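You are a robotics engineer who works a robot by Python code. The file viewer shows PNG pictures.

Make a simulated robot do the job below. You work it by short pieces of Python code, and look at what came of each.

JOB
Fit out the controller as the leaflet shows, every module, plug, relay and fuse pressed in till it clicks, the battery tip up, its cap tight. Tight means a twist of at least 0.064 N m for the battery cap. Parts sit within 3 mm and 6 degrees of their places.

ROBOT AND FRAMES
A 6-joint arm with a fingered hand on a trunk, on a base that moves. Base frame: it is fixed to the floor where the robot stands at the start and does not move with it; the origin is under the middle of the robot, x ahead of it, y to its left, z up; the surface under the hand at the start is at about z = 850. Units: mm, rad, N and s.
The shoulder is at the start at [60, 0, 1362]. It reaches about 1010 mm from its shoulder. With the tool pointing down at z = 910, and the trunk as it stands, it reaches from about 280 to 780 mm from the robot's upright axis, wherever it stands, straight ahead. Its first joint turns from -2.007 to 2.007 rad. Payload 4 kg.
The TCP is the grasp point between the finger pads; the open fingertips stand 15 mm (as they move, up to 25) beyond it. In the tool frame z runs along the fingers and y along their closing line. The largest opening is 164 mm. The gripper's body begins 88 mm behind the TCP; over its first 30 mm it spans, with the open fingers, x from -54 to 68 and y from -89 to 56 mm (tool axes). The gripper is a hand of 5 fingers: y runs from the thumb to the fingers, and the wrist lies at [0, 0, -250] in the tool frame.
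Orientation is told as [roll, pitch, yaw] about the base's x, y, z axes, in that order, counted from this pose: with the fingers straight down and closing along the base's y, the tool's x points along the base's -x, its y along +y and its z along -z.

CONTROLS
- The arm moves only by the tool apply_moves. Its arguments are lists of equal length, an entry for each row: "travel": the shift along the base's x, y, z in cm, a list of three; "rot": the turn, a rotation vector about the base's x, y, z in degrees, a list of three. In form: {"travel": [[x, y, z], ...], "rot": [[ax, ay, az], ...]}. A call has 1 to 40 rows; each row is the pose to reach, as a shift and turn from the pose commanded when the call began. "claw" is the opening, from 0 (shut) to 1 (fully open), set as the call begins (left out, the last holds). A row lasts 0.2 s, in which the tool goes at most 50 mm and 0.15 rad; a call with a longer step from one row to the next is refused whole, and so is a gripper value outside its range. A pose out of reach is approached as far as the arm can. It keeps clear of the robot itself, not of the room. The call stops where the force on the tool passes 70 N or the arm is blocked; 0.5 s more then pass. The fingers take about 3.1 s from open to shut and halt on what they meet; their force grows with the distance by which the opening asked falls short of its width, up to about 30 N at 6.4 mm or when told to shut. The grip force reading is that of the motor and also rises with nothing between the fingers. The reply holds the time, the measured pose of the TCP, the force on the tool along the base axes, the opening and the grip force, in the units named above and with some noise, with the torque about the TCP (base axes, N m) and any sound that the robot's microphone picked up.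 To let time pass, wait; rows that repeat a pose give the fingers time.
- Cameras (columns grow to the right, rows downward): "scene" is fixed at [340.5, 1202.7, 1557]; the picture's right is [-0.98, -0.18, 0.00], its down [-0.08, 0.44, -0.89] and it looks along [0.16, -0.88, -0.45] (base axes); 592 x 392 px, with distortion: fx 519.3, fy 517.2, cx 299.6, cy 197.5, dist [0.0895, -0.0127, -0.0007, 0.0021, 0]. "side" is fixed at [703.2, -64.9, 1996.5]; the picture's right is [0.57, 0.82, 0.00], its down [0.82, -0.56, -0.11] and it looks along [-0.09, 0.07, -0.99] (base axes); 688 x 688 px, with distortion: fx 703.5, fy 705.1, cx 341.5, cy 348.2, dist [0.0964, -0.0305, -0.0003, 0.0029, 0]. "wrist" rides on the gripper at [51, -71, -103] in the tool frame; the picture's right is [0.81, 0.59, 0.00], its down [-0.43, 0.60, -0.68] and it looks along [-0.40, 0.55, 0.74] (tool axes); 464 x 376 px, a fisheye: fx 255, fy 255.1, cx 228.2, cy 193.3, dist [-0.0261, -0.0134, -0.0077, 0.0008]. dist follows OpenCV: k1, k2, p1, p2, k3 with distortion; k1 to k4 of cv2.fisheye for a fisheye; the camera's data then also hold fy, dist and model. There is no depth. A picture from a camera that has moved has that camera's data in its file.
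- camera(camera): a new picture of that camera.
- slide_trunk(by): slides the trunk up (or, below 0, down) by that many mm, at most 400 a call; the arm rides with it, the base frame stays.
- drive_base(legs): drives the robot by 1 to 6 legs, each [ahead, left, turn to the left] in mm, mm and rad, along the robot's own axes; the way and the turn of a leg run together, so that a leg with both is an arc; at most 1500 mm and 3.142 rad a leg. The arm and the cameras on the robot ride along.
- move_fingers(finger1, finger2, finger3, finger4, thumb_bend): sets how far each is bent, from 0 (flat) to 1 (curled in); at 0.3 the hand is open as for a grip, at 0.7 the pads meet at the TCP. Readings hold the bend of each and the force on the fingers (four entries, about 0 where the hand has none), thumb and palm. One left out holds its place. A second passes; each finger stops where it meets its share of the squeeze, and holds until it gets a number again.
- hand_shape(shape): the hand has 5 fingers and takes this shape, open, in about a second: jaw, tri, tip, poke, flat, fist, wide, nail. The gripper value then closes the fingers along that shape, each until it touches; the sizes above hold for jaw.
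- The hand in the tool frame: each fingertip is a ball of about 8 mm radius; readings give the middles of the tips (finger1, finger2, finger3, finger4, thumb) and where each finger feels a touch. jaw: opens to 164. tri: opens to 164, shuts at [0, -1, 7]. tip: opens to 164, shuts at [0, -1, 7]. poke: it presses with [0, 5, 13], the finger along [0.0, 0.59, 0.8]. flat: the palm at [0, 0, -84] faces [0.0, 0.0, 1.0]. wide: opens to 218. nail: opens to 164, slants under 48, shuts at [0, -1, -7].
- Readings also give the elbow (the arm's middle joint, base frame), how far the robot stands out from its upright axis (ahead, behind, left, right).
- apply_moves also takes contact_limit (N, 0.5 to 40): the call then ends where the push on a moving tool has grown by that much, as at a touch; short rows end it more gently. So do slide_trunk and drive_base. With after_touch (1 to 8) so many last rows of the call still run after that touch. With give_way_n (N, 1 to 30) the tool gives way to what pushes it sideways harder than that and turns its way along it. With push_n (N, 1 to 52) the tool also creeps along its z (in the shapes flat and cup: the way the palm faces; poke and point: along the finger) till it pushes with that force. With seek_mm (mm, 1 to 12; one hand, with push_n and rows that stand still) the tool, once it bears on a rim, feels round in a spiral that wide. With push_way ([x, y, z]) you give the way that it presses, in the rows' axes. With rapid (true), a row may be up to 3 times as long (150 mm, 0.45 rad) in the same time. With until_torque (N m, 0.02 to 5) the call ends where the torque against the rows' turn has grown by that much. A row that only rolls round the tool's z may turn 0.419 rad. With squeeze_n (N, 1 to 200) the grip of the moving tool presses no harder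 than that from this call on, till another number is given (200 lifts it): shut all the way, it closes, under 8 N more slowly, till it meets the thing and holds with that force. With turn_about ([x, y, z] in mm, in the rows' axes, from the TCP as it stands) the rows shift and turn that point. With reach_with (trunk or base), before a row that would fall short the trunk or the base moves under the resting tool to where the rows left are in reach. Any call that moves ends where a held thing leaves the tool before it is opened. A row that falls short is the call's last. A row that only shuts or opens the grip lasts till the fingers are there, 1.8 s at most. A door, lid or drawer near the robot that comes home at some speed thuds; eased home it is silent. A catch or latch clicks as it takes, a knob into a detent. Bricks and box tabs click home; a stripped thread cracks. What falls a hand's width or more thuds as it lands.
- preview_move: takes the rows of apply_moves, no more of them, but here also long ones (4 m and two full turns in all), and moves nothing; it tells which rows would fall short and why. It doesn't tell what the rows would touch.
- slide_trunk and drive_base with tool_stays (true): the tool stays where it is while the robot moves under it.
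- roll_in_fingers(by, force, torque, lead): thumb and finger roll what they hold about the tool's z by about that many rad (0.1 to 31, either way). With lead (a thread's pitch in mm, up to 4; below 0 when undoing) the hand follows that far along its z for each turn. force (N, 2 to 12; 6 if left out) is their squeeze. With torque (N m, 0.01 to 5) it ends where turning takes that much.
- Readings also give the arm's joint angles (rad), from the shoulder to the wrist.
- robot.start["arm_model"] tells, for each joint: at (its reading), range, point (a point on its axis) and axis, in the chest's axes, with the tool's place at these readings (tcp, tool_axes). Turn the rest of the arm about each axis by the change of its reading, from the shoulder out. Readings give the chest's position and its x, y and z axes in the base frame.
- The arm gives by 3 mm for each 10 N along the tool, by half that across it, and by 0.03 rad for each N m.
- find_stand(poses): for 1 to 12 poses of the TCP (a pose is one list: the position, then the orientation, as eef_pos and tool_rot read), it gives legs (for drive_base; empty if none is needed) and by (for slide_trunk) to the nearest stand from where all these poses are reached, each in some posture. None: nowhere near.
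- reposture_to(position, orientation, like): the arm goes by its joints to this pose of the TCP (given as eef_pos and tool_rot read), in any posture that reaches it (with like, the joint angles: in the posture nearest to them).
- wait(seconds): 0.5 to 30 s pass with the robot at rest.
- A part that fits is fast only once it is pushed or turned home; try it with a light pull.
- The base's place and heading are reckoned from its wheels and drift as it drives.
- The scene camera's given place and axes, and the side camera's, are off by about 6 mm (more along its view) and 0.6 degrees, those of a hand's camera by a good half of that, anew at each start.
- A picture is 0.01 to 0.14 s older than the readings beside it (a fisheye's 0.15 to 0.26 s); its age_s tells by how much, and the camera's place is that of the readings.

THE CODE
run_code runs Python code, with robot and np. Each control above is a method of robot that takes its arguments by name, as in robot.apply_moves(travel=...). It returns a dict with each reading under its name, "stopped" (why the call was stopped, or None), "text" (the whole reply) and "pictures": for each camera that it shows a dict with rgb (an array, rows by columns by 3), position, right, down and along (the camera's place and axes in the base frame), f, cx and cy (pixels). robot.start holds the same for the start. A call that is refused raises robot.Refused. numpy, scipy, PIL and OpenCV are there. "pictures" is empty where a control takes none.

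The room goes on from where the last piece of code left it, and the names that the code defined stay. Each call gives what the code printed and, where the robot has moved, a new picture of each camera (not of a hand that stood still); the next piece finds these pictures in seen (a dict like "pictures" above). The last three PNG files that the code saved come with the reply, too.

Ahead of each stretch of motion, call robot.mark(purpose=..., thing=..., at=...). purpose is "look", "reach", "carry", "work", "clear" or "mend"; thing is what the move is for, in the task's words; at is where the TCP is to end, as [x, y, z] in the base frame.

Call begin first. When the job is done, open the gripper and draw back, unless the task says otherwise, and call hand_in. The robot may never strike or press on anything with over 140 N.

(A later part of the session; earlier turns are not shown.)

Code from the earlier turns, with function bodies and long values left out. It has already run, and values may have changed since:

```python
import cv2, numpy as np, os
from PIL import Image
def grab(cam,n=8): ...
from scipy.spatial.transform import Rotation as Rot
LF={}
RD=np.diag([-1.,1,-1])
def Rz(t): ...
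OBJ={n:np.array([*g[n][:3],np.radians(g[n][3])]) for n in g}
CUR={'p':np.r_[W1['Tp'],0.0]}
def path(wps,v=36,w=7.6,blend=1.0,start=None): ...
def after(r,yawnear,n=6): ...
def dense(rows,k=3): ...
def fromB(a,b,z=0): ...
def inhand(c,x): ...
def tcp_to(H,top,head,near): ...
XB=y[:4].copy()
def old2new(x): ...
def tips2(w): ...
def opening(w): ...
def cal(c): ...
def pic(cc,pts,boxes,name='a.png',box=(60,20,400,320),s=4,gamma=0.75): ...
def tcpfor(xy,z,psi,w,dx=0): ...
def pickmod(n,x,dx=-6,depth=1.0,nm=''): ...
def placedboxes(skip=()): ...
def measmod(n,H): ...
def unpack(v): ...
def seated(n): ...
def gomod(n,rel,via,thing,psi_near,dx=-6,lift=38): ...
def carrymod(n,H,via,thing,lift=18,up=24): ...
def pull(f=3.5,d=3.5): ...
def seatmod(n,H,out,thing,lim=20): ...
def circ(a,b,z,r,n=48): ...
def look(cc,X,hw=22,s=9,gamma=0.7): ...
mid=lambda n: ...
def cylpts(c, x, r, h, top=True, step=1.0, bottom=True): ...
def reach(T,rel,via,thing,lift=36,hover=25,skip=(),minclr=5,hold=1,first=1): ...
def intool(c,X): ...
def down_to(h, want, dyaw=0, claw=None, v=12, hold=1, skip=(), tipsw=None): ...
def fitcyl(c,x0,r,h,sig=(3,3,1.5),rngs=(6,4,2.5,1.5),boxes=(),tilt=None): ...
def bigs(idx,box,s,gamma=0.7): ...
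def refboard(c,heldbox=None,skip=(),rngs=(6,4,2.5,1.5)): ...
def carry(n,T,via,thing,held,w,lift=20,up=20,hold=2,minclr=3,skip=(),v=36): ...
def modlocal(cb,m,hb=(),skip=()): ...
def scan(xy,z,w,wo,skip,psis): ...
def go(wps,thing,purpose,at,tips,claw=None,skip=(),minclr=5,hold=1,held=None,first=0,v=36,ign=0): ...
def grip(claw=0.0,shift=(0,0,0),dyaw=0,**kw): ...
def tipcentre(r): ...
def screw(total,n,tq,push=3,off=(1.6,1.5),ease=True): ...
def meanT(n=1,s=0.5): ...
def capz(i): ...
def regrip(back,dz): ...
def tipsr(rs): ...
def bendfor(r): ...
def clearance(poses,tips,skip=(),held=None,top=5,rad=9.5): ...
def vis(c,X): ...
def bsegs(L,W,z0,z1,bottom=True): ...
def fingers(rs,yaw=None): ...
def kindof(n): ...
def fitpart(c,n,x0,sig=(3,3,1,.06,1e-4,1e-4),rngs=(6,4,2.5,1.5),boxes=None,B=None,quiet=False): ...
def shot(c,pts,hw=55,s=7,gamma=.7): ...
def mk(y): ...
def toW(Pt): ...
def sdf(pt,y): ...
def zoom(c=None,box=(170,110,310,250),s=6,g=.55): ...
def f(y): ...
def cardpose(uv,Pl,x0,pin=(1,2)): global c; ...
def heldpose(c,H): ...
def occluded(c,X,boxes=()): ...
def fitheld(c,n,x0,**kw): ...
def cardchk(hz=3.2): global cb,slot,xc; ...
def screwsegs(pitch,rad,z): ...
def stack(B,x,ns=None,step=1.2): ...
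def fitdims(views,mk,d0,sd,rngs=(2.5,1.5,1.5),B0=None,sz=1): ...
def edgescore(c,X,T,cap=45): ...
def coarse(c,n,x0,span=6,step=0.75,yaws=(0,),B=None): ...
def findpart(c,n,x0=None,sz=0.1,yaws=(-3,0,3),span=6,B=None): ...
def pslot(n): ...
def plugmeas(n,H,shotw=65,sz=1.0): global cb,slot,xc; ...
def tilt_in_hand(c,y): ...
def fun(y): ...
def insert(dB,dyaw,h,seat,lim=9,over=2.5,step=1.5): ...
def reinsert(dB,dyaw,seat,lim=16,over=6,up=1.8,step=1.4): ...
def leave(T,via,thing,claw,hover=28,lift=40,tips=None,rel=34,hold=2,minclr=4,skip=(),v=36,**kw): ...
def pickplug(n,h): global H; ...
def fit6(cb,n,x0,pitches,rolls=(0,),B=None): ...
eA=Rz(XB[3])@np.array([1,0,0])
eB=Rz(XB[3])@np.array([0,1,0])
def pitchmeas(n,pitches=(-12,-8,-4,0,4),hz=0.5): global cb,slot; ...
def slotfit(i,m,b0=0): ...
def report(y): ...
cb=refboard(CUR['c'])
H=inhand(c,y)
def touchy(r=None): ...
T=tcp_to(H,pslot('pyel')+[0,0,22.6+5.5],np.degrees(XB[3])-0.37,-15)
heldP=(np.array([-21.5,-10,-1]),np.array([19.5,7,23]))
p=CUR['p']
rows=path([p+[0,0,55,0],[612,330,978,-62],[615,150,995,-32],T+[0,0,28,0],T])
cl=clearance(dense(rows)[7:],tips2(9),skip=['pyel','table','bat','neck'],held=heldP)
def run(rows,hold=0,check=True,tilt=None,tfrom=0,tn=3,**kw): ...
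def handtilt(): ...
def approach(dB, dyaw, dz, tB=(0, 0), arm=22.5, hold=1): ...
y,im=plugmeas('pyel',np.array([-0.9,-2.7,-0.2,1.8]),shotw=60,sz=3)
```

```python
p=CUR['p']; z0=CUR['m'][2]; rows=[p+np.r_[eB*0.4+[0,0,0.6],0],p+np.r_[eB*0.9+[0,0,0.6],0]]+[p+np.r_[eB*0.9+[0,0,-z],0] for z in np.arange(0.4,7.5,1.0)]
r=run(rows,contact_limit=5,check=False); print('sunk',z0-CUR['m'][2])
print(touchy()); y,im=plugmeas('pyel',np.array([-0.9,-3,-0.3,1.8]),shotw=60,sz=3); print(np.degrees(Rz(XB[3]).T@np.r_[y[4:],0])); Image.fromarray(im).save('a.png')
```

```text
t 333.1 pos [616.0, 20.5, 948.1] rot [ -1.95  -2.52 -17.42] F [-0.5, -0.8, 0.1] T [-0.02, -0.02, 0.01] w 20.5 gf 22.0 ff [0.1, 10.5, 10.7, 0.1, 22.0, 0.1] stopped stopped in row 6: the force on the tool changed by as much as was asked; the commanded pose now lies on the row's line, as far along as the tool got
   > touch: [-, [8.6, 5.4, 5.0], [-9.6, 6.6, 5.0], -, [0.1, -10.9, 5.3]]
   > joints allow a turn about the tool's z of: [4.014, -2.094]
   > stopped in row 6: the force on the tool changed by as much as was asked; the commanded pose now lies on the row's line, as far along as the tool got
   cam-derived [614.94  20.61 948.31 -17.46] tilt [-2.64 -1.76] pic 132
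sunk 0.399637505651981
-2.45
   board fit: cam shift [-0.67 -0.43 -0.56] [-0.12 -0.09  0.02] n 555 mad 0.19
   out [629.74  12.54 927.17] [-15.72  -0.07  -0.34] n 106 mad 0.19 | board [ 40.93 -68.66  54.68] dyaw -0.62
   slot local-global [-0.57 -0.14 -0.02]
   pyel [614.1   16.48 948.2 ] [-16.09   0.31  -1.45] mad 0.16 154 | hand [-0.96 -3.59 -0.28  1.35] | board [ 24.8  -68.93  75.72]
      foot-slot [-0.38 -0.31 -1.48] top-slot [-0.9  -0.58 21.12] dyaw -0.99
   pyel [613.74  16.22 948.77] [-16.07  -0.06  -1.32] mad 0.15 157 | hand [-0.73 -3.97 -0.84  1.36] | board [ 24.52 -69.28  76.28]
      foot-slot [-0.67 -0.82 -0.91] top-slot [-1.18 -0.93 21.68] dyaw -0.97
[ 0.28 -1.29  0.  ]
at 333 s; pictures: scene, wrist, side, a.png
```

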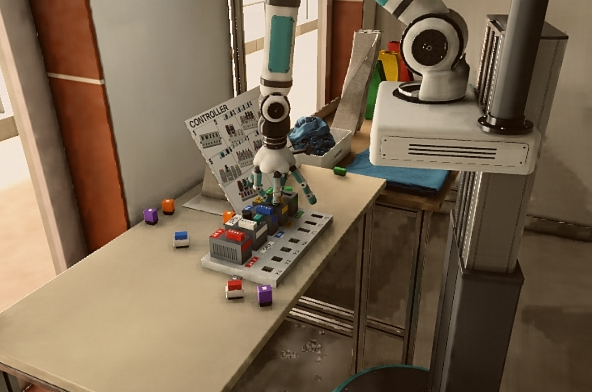

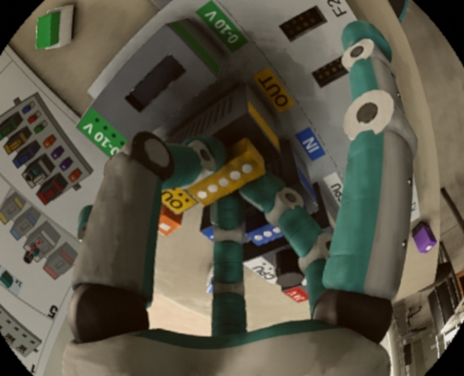

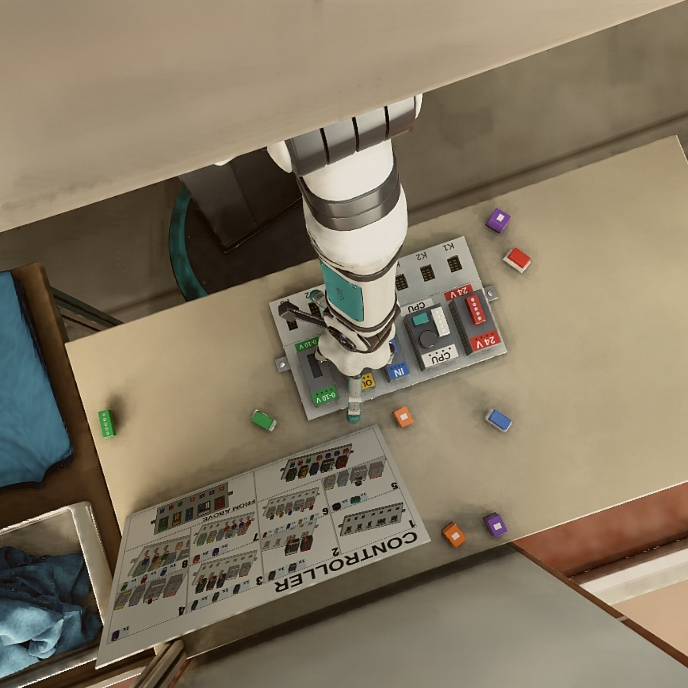

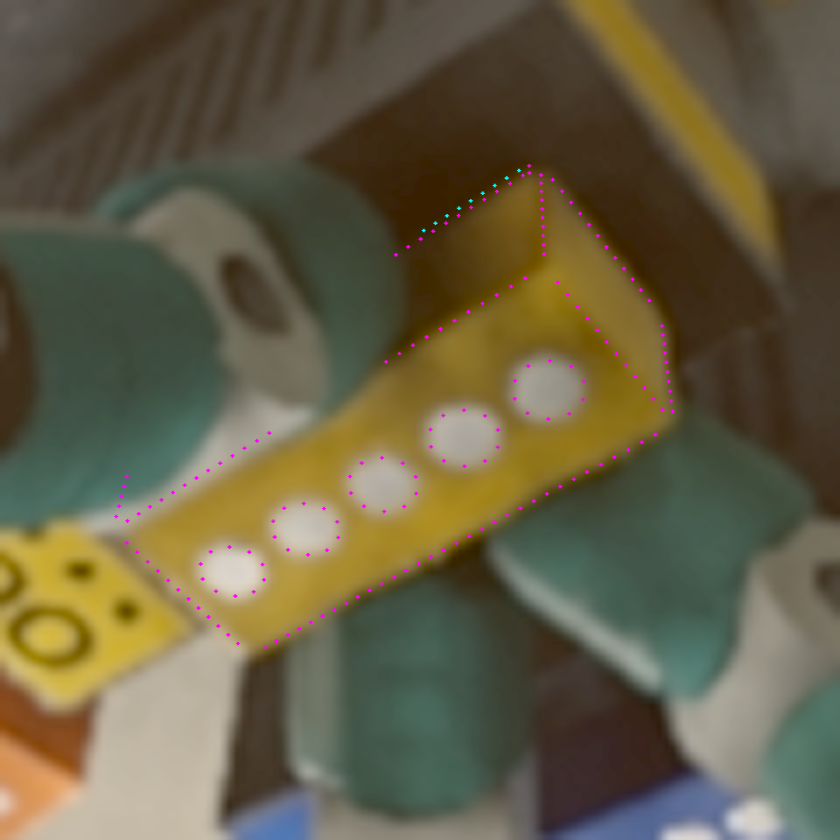

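```python
p=CUR['p']; z0=CUR['m'][2]
r=run([p+np.r_[eA*-0.7+eB*-0.1+[0,0,0.3],0],p+np.r_[eA*-1.4+eB*-0.2+[0,0,0.3],0]],hold=2,check=False)
F=np.array(eval([l for l in r['text'].split('\n') if l.startswith('mean force')][0][11:])); print('board force',Rz(XB[3]).T@F)
y,im=plugmeas('pyel',np.array([-0.9,-3.3,-0.3,1.5]),shotw=60,sz=3); print(np.degrees(Rz(XB[3]).T@np.r_[y[4:],0])); Image.fromarray(im).save('a.png')
```

```text
t 334.1 pos [615.5, 20.4, 948.3] rot [ -2.01  -2.64 -17.59] F [2.5, -1.1, 1.0] T [-0.01, -0.05, -0.01] w 19.9 gf 22.4 ff [0.0, 10.8, 11.3, 0.0, 21.7, 0.1] stopped None
   > mean force: [1.22, -0.22, -0.01]
   > touch: [-, [9.2, 6.2, 4.8], [-9.3, 6.7, 5.7], -, [-0.3, -11.4, 5.4]]
   > joints allow a turn about the tool's z of: [4.014, -2.269]
   cam-derived [613.49  20.03 948.68 -17.46] tilt [-2.57 -1.85] pic 133
board force [ 1.24  0.11 -0.01]
   board fit: cam shift [ 0.6   0.04 -0.42] [-0.12 -0.09 -0.01] n 546 mad 0.19
   out [629.55  12.3  927.15] [-16.15  -0.05  -0.3 ] n 95 mad 0.20 | board [ 40.81 -68.95  54.66] dyaw -1.06
   slot local-global [-0.68 -0.31 -0.03]
   pyel [613.86  16.3  948.72] [-16.26   0.54  -1.6 ] mad 0.14 150 | hand [-0.93 -3.67 -0.29  1.21] | board [ 24.62 -69.17  76.23]
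      foot-slot [-0.52 -0.45 -0.96] top-slot [-1.08 -0.82 21.63] dyaw -1.16
   pyel [613.63  16.13 949.08] [-16.26   0.33  -1.54] mad 0.14 153 | hand [-0.78 -3.92 -0.65  1.21] | board [ 24.44 -69.4   76.59]
      foot-slot [-0.71 -0.76 -0.6 ] top-slot [-1.26 -1.05 21.99] dyaw -1.16
[ 0.72 -1.4   0.  ]
at 334 s; pictures: scene, wrist, side, a.png
```

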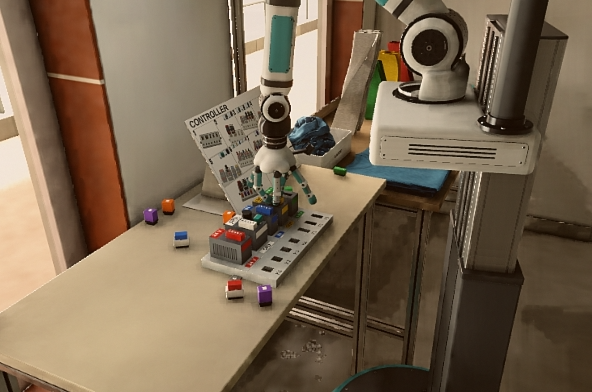

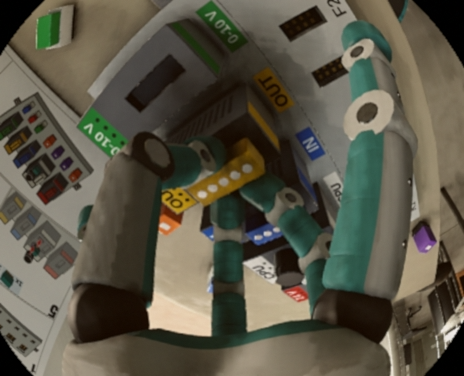

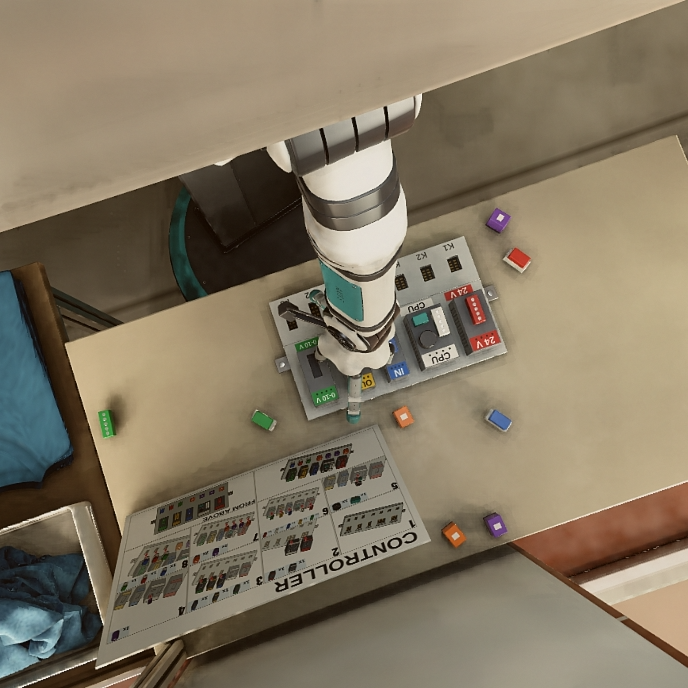

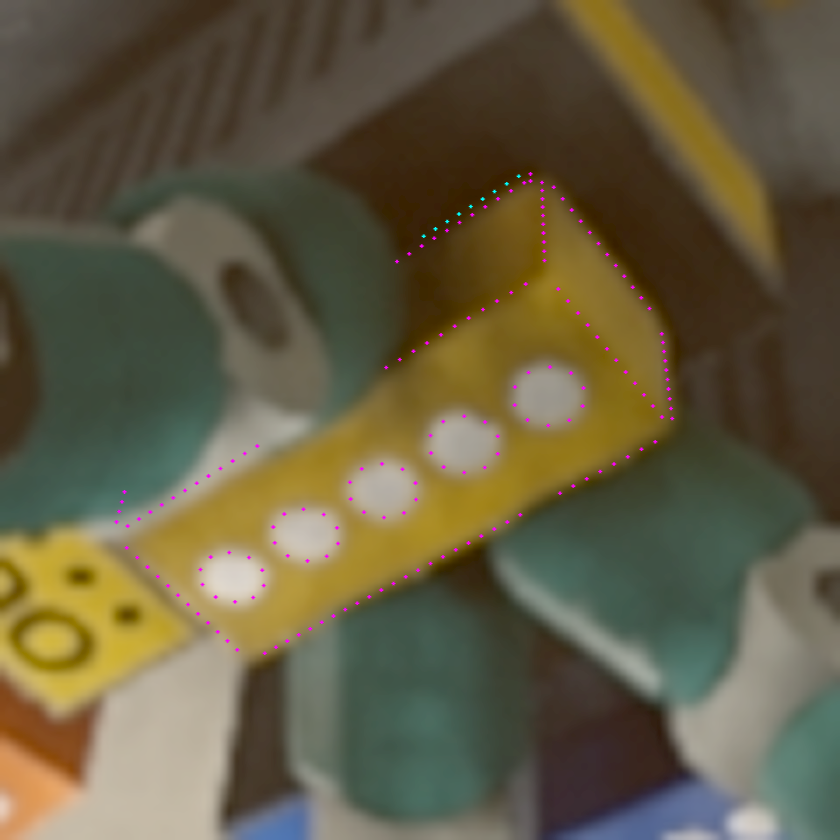

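```python
p=CUR['p']; z0=CUR['m'][2]; rows=[p+np.r_[[0,0,-z],0] for z in np.arange(0.8,10,1.0)]
r=run(rows,contact_limit=9,check=False); print('sunk',z0-CUR['m'][2])
y,im=plugmeas('pyel',np.array([-0.9,-3.4,-0.5,1.3]),shotw=60,sz=3); print(np.degrees(Rz(XB[3]).T@np.r_[y[4:],0])); Image.fromarray(im).save('a.png')
```

```text
t 336.1 pos [615.3, 20.7, 945.5] rot [ -1.95  -2.52 -17.48] F [1.7, 1.7, 1.8] T [0.02, -0.06, 0.03] w 20.8 gf 21.9 ff [0.0, 11.5, 12.0, 0.0, 22.3, 0.0] stopped stopped in row 8: the force on the tool changed by as much as was asked; the commanded pose now lies on the row's line, as far along as the tool got
   > touch: [-, [8.5, 6.2, 5.3], [-9.6, 7.2, 5.9], -, [-0.6, -11.1, 4.9]]
   > joints allow a turn about the tool's z of: [4.014, -2.269]
   > stopped in row 8: the force on the tool changed by as much as was asked; the commanded pose now lies on the row's line, as far along as the tool got
   cam-derived [613.49  21.2  946.45 -17.42] tilt [-2.67 -1.81] pic 134
sunk 2.2275800377282167
   board fit: cam shift [-0.02 -1.12 -0.79] [-0.1 -0.1 -0. ] n 578 mad 0.20
   out [629.94  12.41 927.49] [-15.73  -0.01  -0.35] n 122 mad 0.22 | board [ 41.16 -68.74  55.  ] dyaw -0.63
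   slot local-global [-0.34 -0.21  0.31]
   pyel [613.37  16.42 946.32] [-16.14   0.23  -1.52] mad 0.20 145 | hand [-1.02 -3.55 -0.49  1.28] | board [ 24.12 -69.18  73.83]
      foot-slot [-1.03 -0.59 -3.36] top-slot [-1.58 -0.83 19.23] dyaw -1.04
   pyel [613.01  16.16 946.88] [-16.2   -0.44  -1.47] mad 0.18 148 | hand [-0.79 -3.92 -1.05  1.22] | board [ 23.84 -69.53  74.39]
      foot-slot [-1.26 -1.2  -2.8 ] top-slot [-1.86 -1.18 19.79] dyaw -1.10
[-0.05 -1.53  0.  ]
at 336 s; pictures: scene, wrist, side, a.png
```

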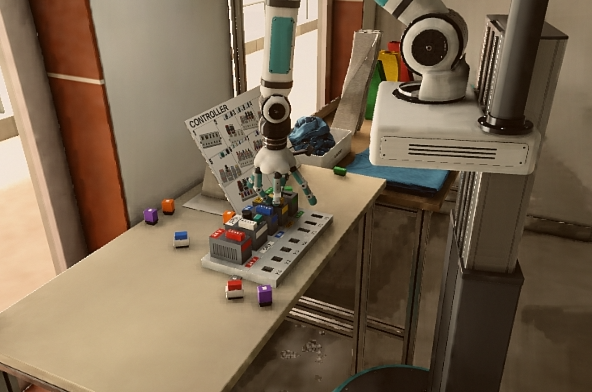

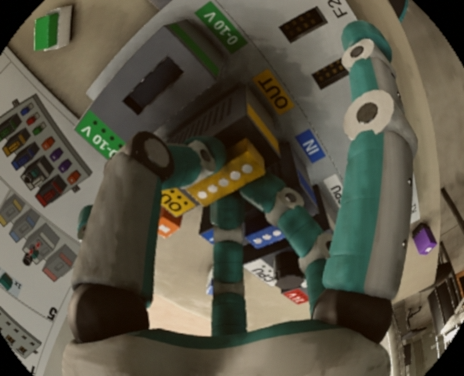

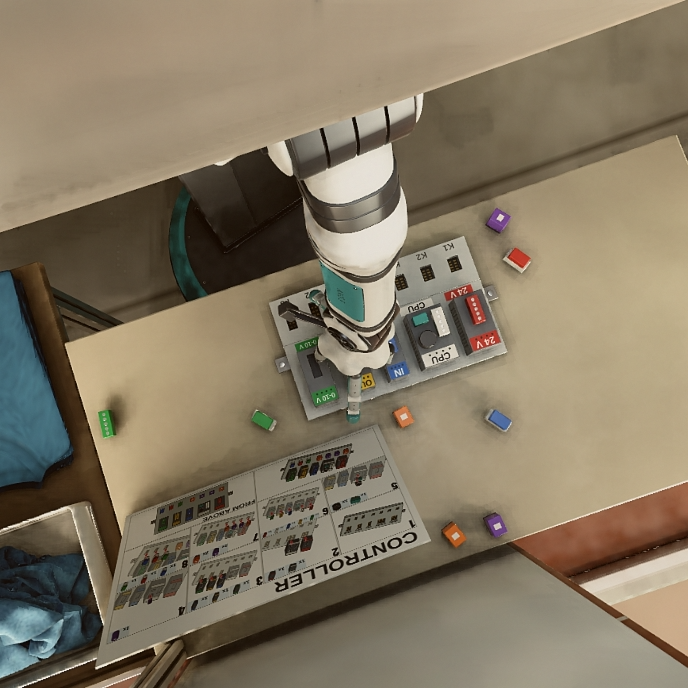

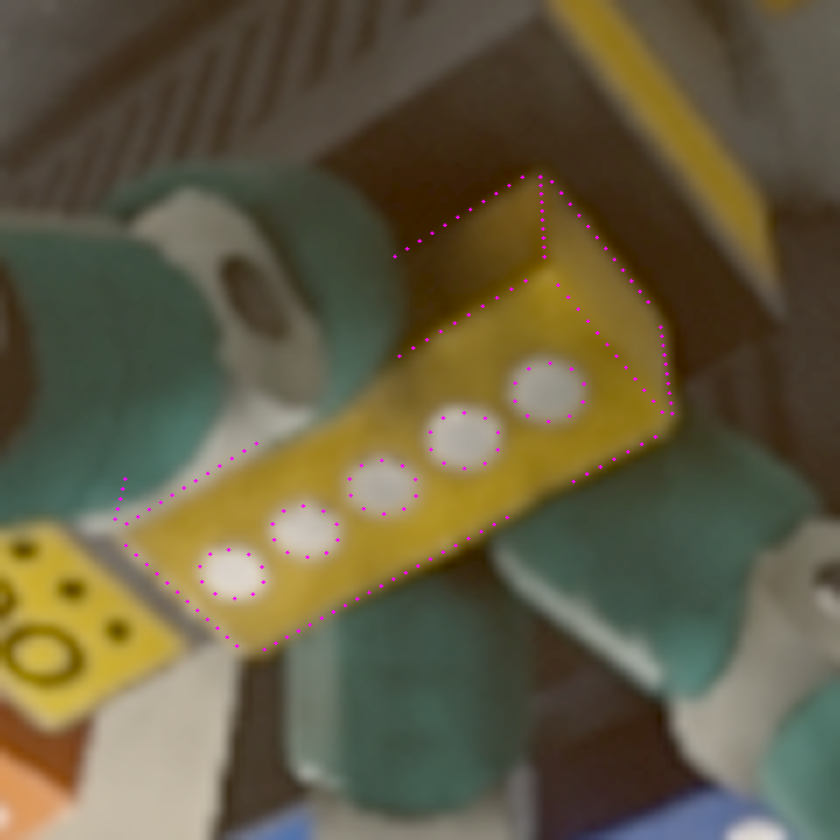

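```python
p=CUR['p']; z0=CUR['m'][2]; rows=[p+np.r_[(eA*0.8+eB*0.6)*min(1,z/2)+[0,0,-z],0] for z in np.arange(1.2,13,1.3)]
r=run(rows,contact_limit=22,check=False); print('sunk',z0-CUR['m'][2])
y,im=plugmeas('pyel',np.array([-0.9,-3.4,-0.7,1.3]),shotw=60,sz=3); print(np.degrees(Rz(XB[3]).T@np.r_[y[4:],0])); Image.fromarray(im).save('a.png')
if 'snap' in r['text']: ok=pull(3.5,3.5)
```

```text
t 338.6 pos [614.8, 21.4, 942.2] rot [ -1.95  -2.58 -17.48] F [0.7, -0.7, 3.7] T [-0.01, 0.06, 0.02] w 21.0 gf 22.0 ff [0.0, 10.6, 9.6, 0.0, 20.2, 0.0] stopped stopped in row 10: the force on the tool changed by as much as was asked; the commanded pose now lies on the row's line, as far along as the tool got
   > touch: [-, [6.9, 6.5, 4.3], [-7.9, 7.0, 4.9], -, [0.1, -11.1, 4.8]]
   > joints allow a turn about the tool's z of: [4.014, -2.269]
   > heard: snap
   > stopped in row 10: the force on the tool changed by as much as was asked; the commanded pose now lies on the row's line, as far along as the tool got
   cam-derived [613.84  20.48 941.85 -17.47] tilt [-2.6  -1.76] pic 135
sunk 4.600112946667878
   board fit: cam shift [ 0.05 -0.6  -0.67] [-0.19 -0.03 -0.  ] n 532 mad 0.21
   out [629.64  12.21 927.45] [-16.27  -0.01  -0.33] n 107 mad 0.23 | board [ 40.92 -69.01  54.96] dyaw -1.18
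   slot local-global [-0.58 -0.33  0.27]
   pyel [614.43  17.08 942.05] [-16.91  -1.4   -0.93] mad 0.19 128 | hand [-1.39 -2.54 -0.71  0.55] | board [ 24.97 -68.27  69.56]
      foot-slot [-0.23 -0.36 -7.63] top-slot [-0.73  0.08 14.96] dyaw -1.81
   pyel [613.66  16.58 943.16] [-16.9   -2.41  -0.52] mad 0.18 154 | hand [-0.85 -3.29 -1.82  0.56] | board [ 24.35 -68.96  70.67]
      foot-slot [-0.9  -1.47 -6.51] top-slot [-1.35 -0.61 16.07] dyaw -1.80
[-2.2  -1.13  0.  ]
t 339.7 pos [614.9, 21.4, 942.7] rot [ -2.01  -2.46 -17.3 ] F [-0.6, -0.6, -1.3] T [0.02, 0.04, -0.01] w 20.9 gf 22.5 ff [0.0, 9.7, 8.8, 0.0, 18.7, 0.0] stopped stopped in row 3: the force on the tool changed by as much as was asked; the commanded pose now lies on the row's line, as far along as the tool got
   > touch: [-, [6.4, 6.6, 4.5], [-8.0, 7.4, 4.8], -, [0.0, -10.8, 5.5]]
   > joints allow a turn about the tool's z of: [4.014, -2.269]
   > stopped in row 3: the force on the tool changed by as much as was asked; the commanded pose now lies on the row's line, as far along as the tool got
   cam-derived [613.88  20.52 942.27 -17.45] tilt [-2.52 -1.73] pic 136
   rose 0.42 HOLDS
at 340 s; pictures: scene, wrist, side, a.png
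```

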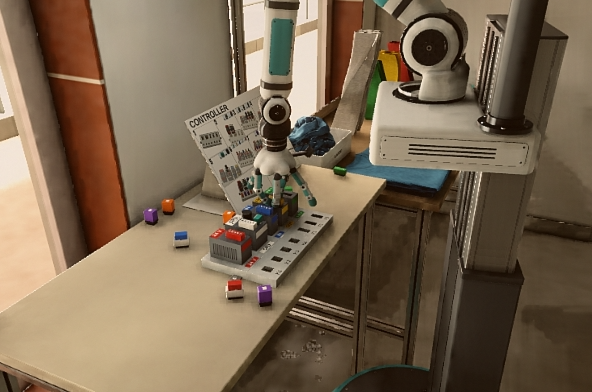

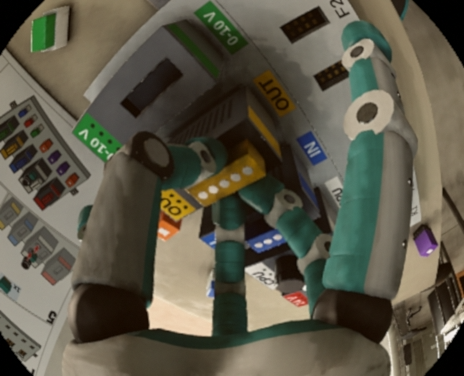

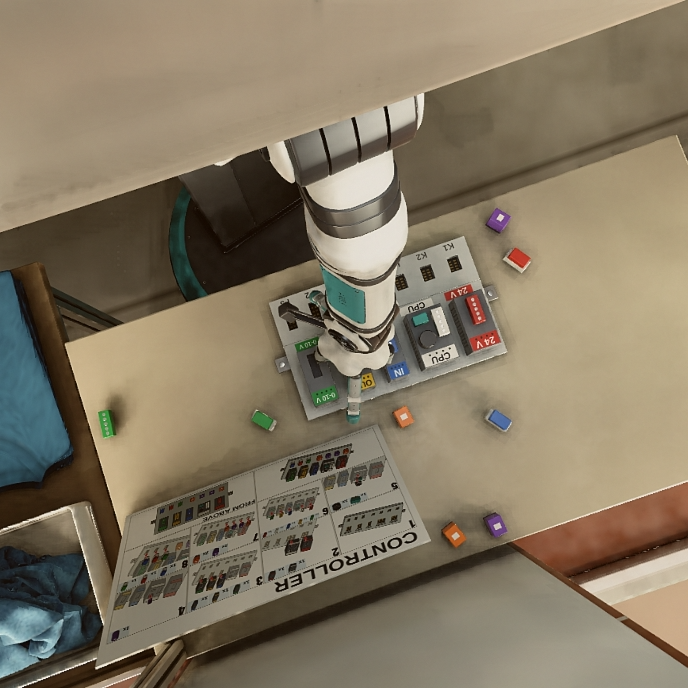

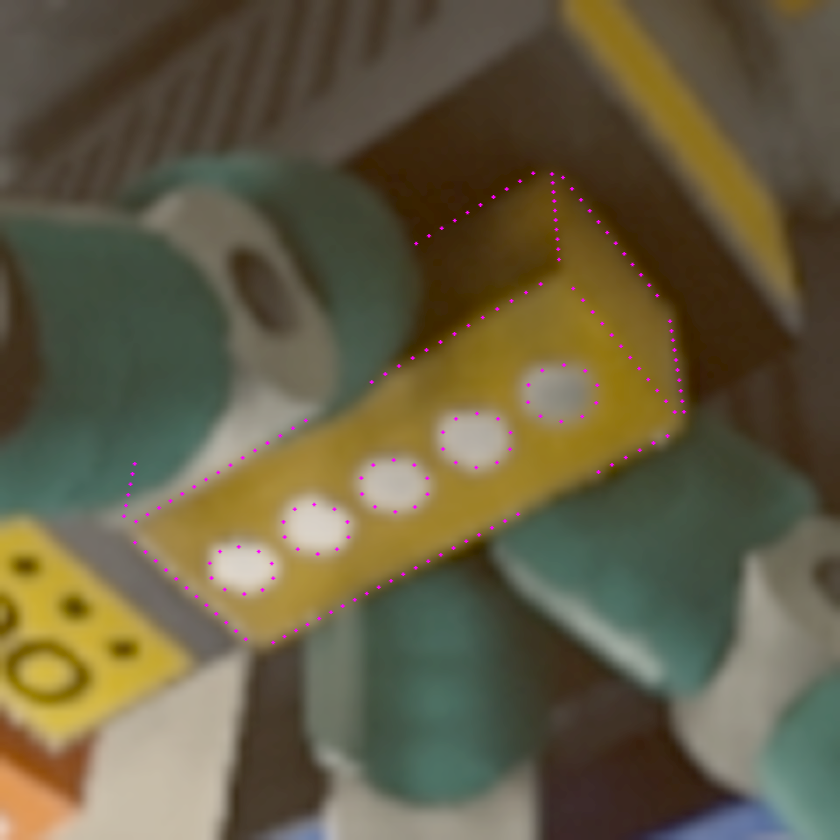

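```python
import inspect
OBJ['pyel']=np.r_[pslot('pyel')+[0,0,16],XB[3]]
sd=grab('side',6); sc=grab('scene',6)
Image.fromarray(cv2.resize(sd['rgb'],None,fx=1.6,fy=1.6,interpolation=cv2.INTER_CUBIC)).save('side.png')
Image.fromarray(cv2.resize(sc['rgb'],None,fx=2,fy=2,interpolation=cv2.INTER_CUBIC)).save('scene.png')
print(CUR['p'],CUR['m'],handtilt(),LF)
print('pick'); scan(OBJ['pgreen'][:2],875.2,9,40,['pgreen'],[-19.9,-199.9])
print('place'); scan(pslot('pgreen')[:2],944,9,34,['pgreen'],[-15.5,-195.5])
print(pslot('pgreen'))
```

```text
[613.88  20.52 942.27 -17.45] [613.88  20.52 942.27 -17.45] [-2.52 -1.73] {'TL': array([ 871.11,  -47.18, 1116.5 ]), 'TR': array([ 767.67, -455.34, 1114.55]), 'BR': array([ 625.13, -418.89,  851.14]), 'BL': array([727.95, -10.85, 857.25])}
pick
-19:46 leaflet/f4 | -199:33 leaflet/f1
place
-15:0 v010/f2 | -195:0 v010/f2
[599.24 -42.03 927.09]
at 340 s; pictures: side.png, scene.png
```

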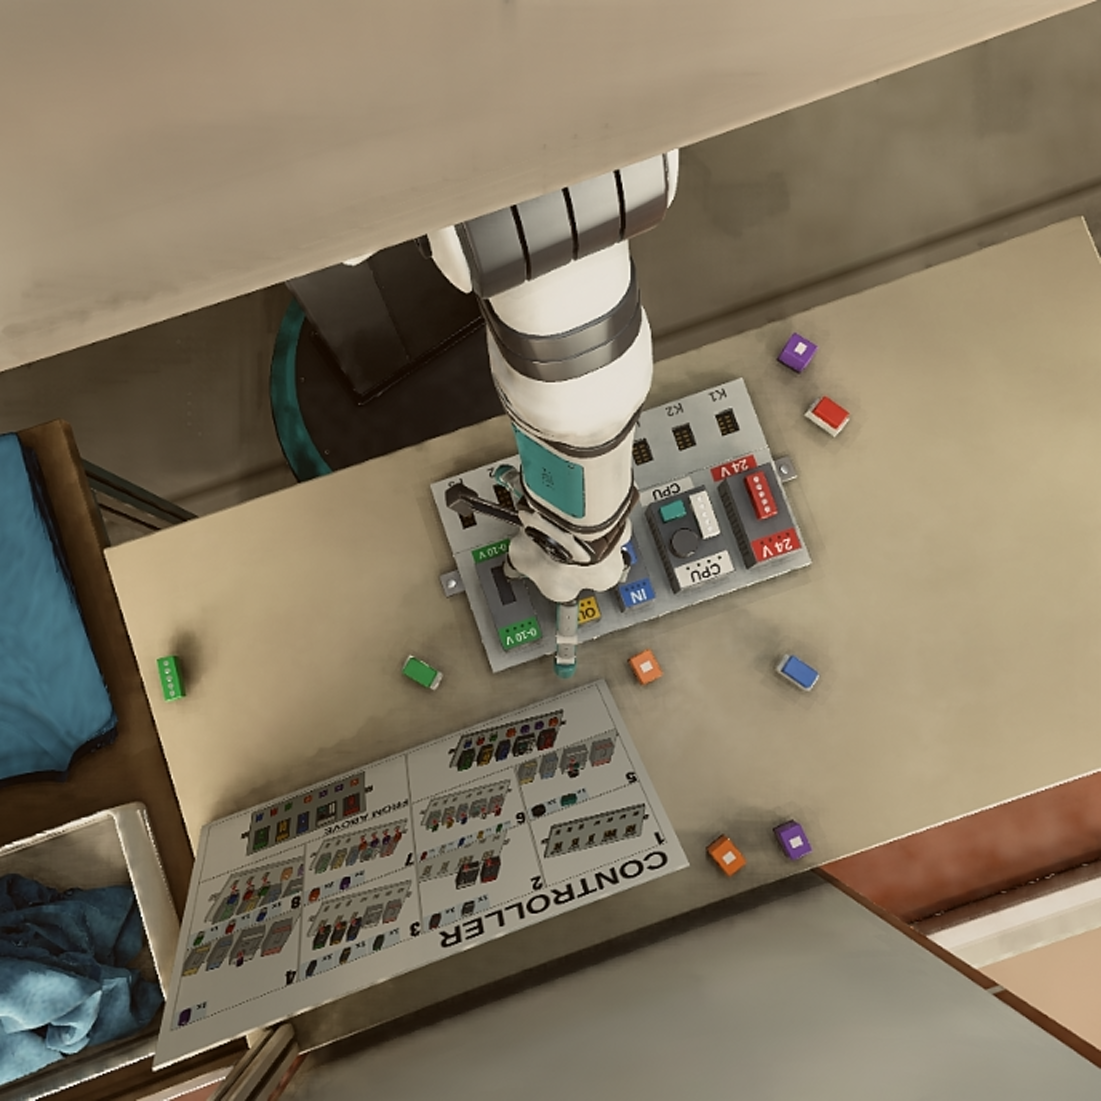

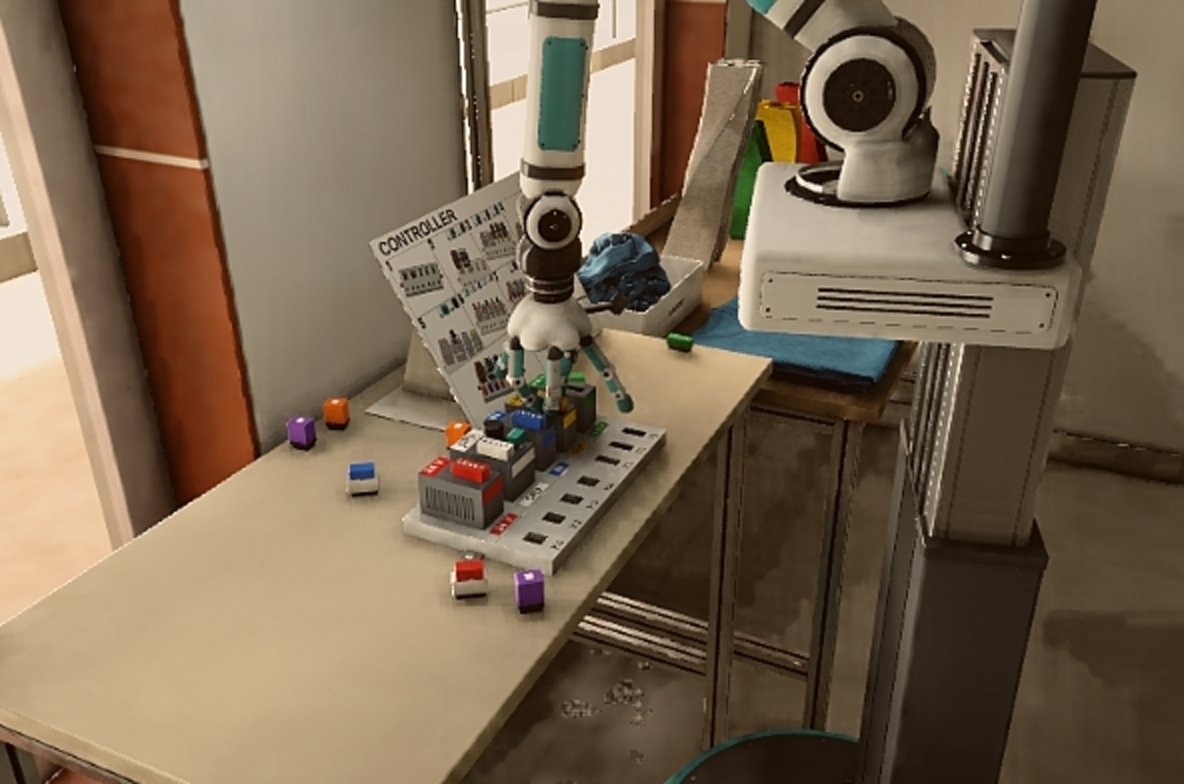

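```python
T=tcpfor(OBJ['pgreen'][:2],875.2,-19.9,16.2)
via=[np.r_[fromB([10,-130,0])[:2],985,-18]]
r=leave(T,via,'green plug',40,hover=30,lift=36,tilt=-handtilt(),tfrom=4)
if r is not None:
    c=cal(CUR['c']); y=findpart(c,'pgreen',span=8,yaws=(-4,0,4)); h=inhand(c,y); h[3]=(h[3]+90)%180-90; print(h)
    Image.fromarray(shot(c,[fitpart.pts],hw=60,s=7)).save('a.png')
```

```text
Traceback (most recent call last):
  File "code177", line 2, in <module>
    via=[np.r_[fromB([10,-130,0])[:2],985,-18]]
               ~~~~~^^^^^^^^^^^^^
TypeError: fromB() missing 1 required positional argument: 'b'
at 340 s; pictures: none, as the robot has not moved
```

```python
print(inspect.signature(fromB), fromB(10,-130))
via=[np.r_[fromB(10,-130)[:2],985,-18]]
r=leave(T,via,'green plug',40,hover=30,lift=36,tilt=-handtilt(),tfrom=4)
if r is not None:
    c=cal(CUR['c']); y=findpart(c,'pgreen',span=8,yaws=(-4,0,4)); h=inhand(c,y); h[3]=(h[3]+90)%180-90; print(h)
    Image.fromarray(shot(c,[fitpart.pts],hw=60,s=7)).save('a.png')
```

```text
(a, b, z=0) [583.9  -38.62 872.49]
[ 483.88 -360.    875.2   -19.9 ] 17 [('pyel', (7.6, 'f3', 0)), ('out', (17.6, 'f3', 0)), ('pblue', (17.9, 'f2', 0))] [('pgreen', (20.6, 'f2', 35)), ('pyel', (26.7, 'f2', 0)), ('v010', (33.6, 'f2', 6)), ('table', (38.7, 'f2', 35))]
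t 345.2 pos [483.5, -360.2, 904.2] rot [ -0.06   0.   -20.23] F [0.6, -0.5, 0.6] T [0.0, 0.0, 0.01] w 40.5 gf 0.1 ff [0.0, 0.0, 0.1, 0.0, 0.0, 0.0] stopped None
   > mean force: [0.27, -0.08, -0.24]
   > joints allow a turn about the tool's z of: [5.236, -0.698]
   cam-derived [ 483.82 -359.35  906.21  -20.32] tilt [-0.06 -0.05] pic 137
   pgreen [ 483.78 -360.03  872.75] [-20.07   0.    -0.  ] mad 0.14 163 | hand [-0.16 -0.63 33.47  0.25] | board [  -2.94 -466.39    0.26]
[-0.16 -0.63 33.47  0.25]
at 345 s; pictures: scene, wrist, side, a.png
```

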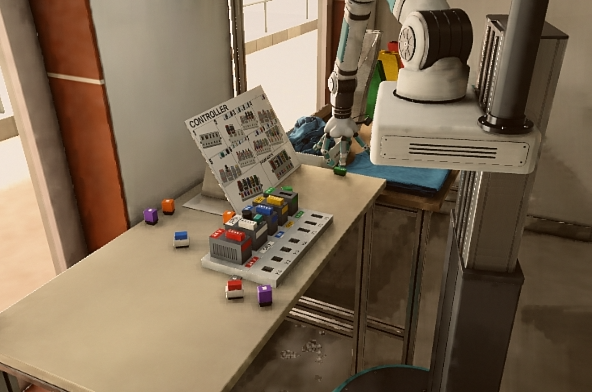

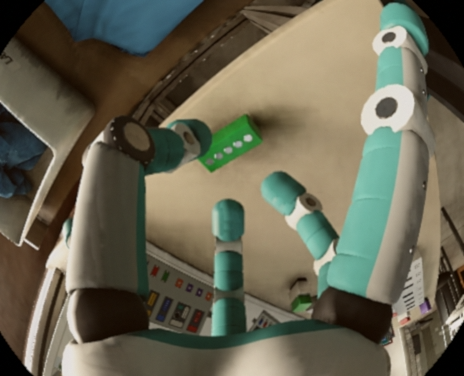

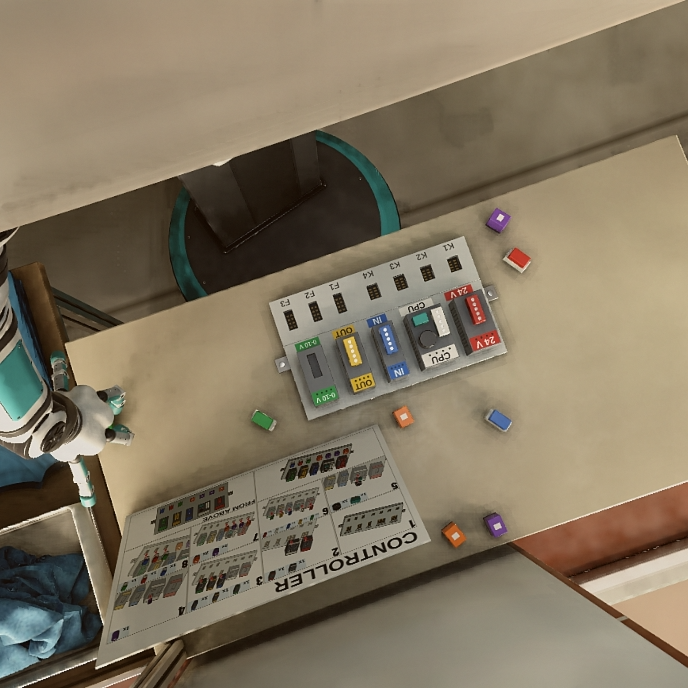

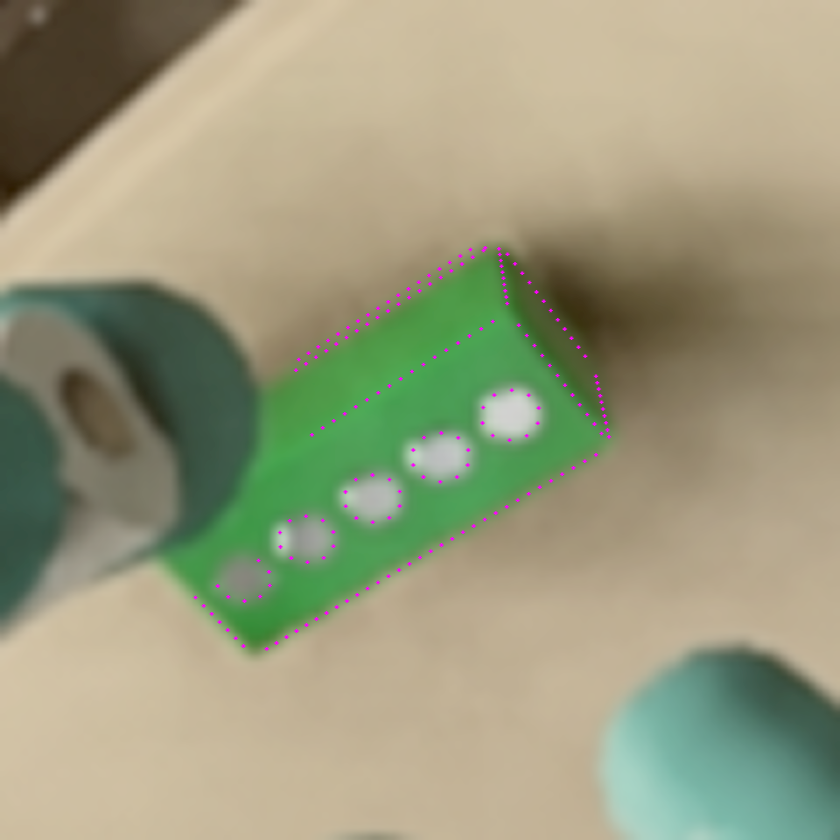

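```python
H,im=pickplug('pgreen',h); print(H); Image.fromarray(im).save('a.png')
```

```text
t 346.7 pos [485.0, -360.0, 875.5] rot [ -0.11   0.23 -19.88] F [0.4, 0.2, -0.4] T [0.0, 0.03, 0.01] w 30.6 gf 0.1 ff [0.0, 0.0, 0.0, 0.0, 0.0, 0.0] stopped None
   > joints allow a turn about the tool's z of: [5.236, -0.698]
   cam-derived [ 484.5  -360.25  876.35  -19.86] tilt [-0.05  0.08] pic 138
   pgreen [ 482.81 -362.51  873.12] [-19.74   0.     0.  ] mad 0.14 180 | hand [ 0.81 -2.69  3.24  0.12] | board [  -3.23 -469.04    0.63]
t 348.4 pos [485.0, -360.0, 875.6] rot [ -0.11   0.23 -19.88] F [0.0, -0.4, 0.1] T [-0.01, 0.02, 0.0] w 16.2 gf 21.7 ff [0.0, 9.7, 10.8, 0.1, 20.1, 0.0] stopped None
   > mean force: [-0.08, 0.04, 0.13]
   > touch: [-, [8.3, 7.1, 6.6], [-7.2, 6.6, 6.0], -, [-0.3, -9.9, 6.1]]
   > joints allow a turn about the tool's z of: [5.236, -0.698]
   cam-derived [ 484.51 -360.26  876.46  -19.87] tilt [-0.05  0.08] pic 139
   tips [[100.5, -31.9, -1.2], [7.4, 11.8, 6.4], [-6.5, 12.4, 5.9], [-99.7, -32.9, -0.2], [0.0, -15.1, 5.9]] [0.18, 0.67, 0.68, 0.17, 0.66]
   pgreen [ 482.14 -362.45  875.67] [-19.22  -0.47   0.53] mad 0.13 140 | hand [ 1.49 -2.86  0.79  0.65] | board [  -3.9  -469.16    3.18]
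   tilt [ 0.28 -0.55] x before grip 0.81
[ 1.49 -2.86  0.79  0.65]
at 348 s; pictures: scene, wrist, side, a.png
```

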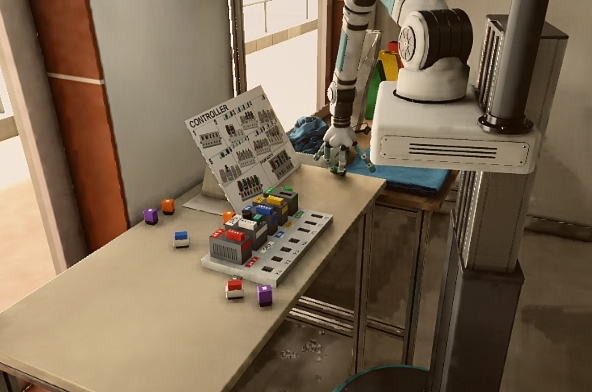

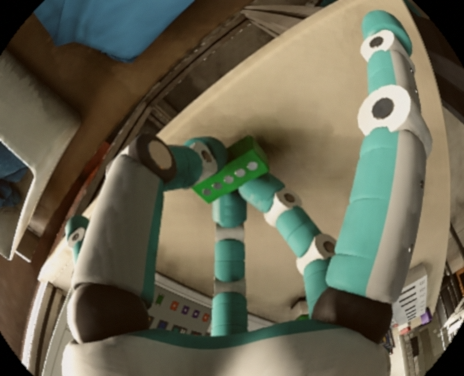

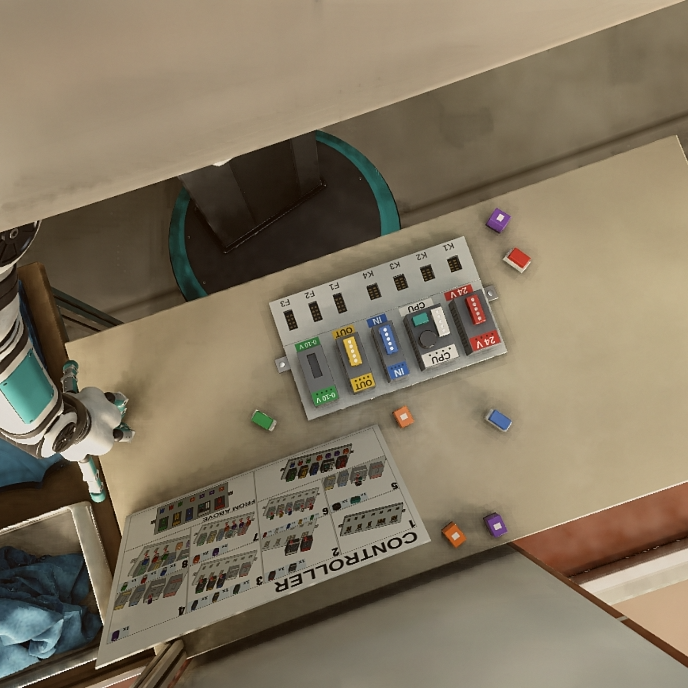

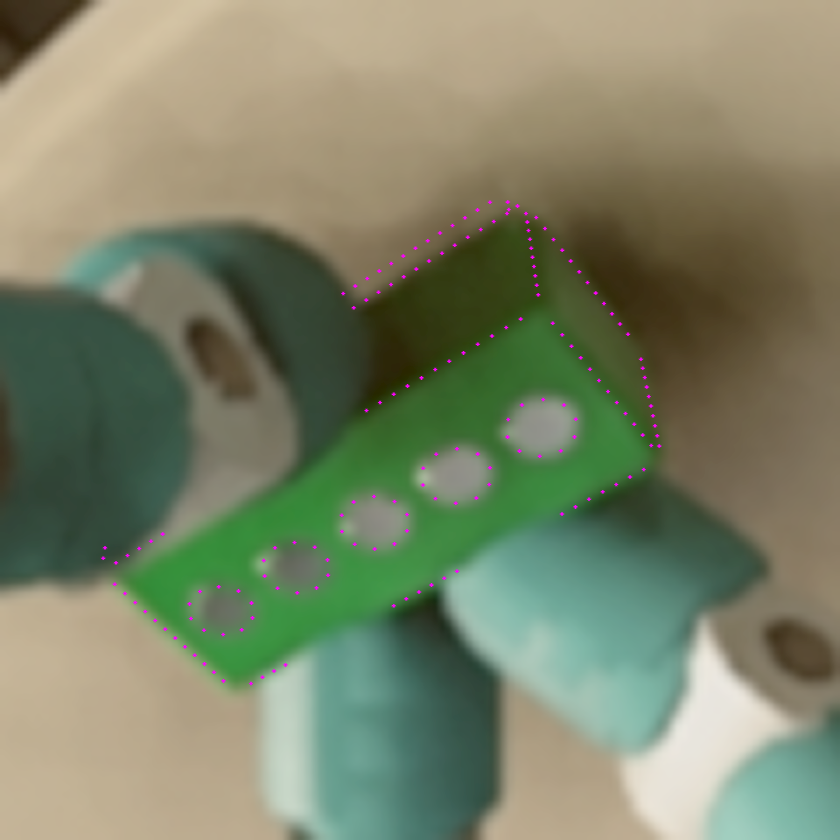

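```python
print(heldP)
T=tcp_to(H,pslot('pgreen')+[0,0,28.5],np.degrees(XB[3])-0.4,-15)
via=[np.r_[fromB(8,-400)[:2],935,-19],np.r_[fromB(20,-200)[:2],975,-16.5]]
r=carry('pgreen',T,via,'green plug',heldP,9,lift=22,up=16)
if r is not None:
    y,im=plugmeas('pgreen',H); Image.fromarray(im).save('a.png'); print(touchy())
```

```text
(array([-21.5, -10. ,  -1. ]), array([19.5,  7. , 23. ]))
[601.47 -39.7  956.38 -16.15] 13 [('v010', (6.3, 'held', 35)), ('pyel', (25.9, 'f2', 35)), ('out', (27.8, 'f2', 35)), ('fgreen', (53.2, 'held', 20)), ('leaflet', (57.1, 'f4', 35))]
t 352.5 pos [602.0, -40.4, 954.6] rot [ -0.4   -0.06 -16.67] F [-0.2, -0.2, -0.3] T [0.02, -0.03, 0.01] w 16.6 gf 22.4 ff [0.0, 11.2, 11.9, 0.1, 23.2, 0.0] stopped None
   > mean force: [-0.08, 0.09, -0.2]
   > touch: [-, [7.6, 6.2, 6.1], [-8.0, 5.9, 5.4], -, [0.1, -11.4, 6.1]]
   > joints allow a turn about the tool's z of: [4.712, -1.396]
   cam-derived [601.81 -39.64 954.93 -16.76] tilt [-0.28 -0.07] pic 140
   board fit: cam shift [-0.2  -0.53  0.87] [-0.15  0.16  0.06] n 552 mad 0.16
   v010 [614.77 -46.42 927.34] [-15.     0.01  -0.18] n 138 mad 0.11 | board [  41.84 -129.49   54.85] dyaw 0.10
   slot local-global [ 0.34 -0.22  0.21]
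   pgreen [599.49 -42.67 955.03] [-16.42   1.92   0.03] mad 0.13 129 | hand [ 1.32 -3.    0.79  0.28] | board [  26.11 -129.85   82.54]
      foot-slot [0.2  0.18 5.35] top-slot [ 0.41 -0.55 27.94] dyaw -1.32
   pgreen [599.39 -42.76 955.21] [-16.37   1.78   0.12] mad 0.13 128 | hand [ 1.39 -3.11  0.61  0.34] | board [  26.03 -129.96   82.72]
      foot-slot [0.1  0.   5.53] top-slot [ 0.33 -0.66 28.12] dyaw -1.27
-2.675
at 352 s; pictures: scene, wrist, side, a.png
```

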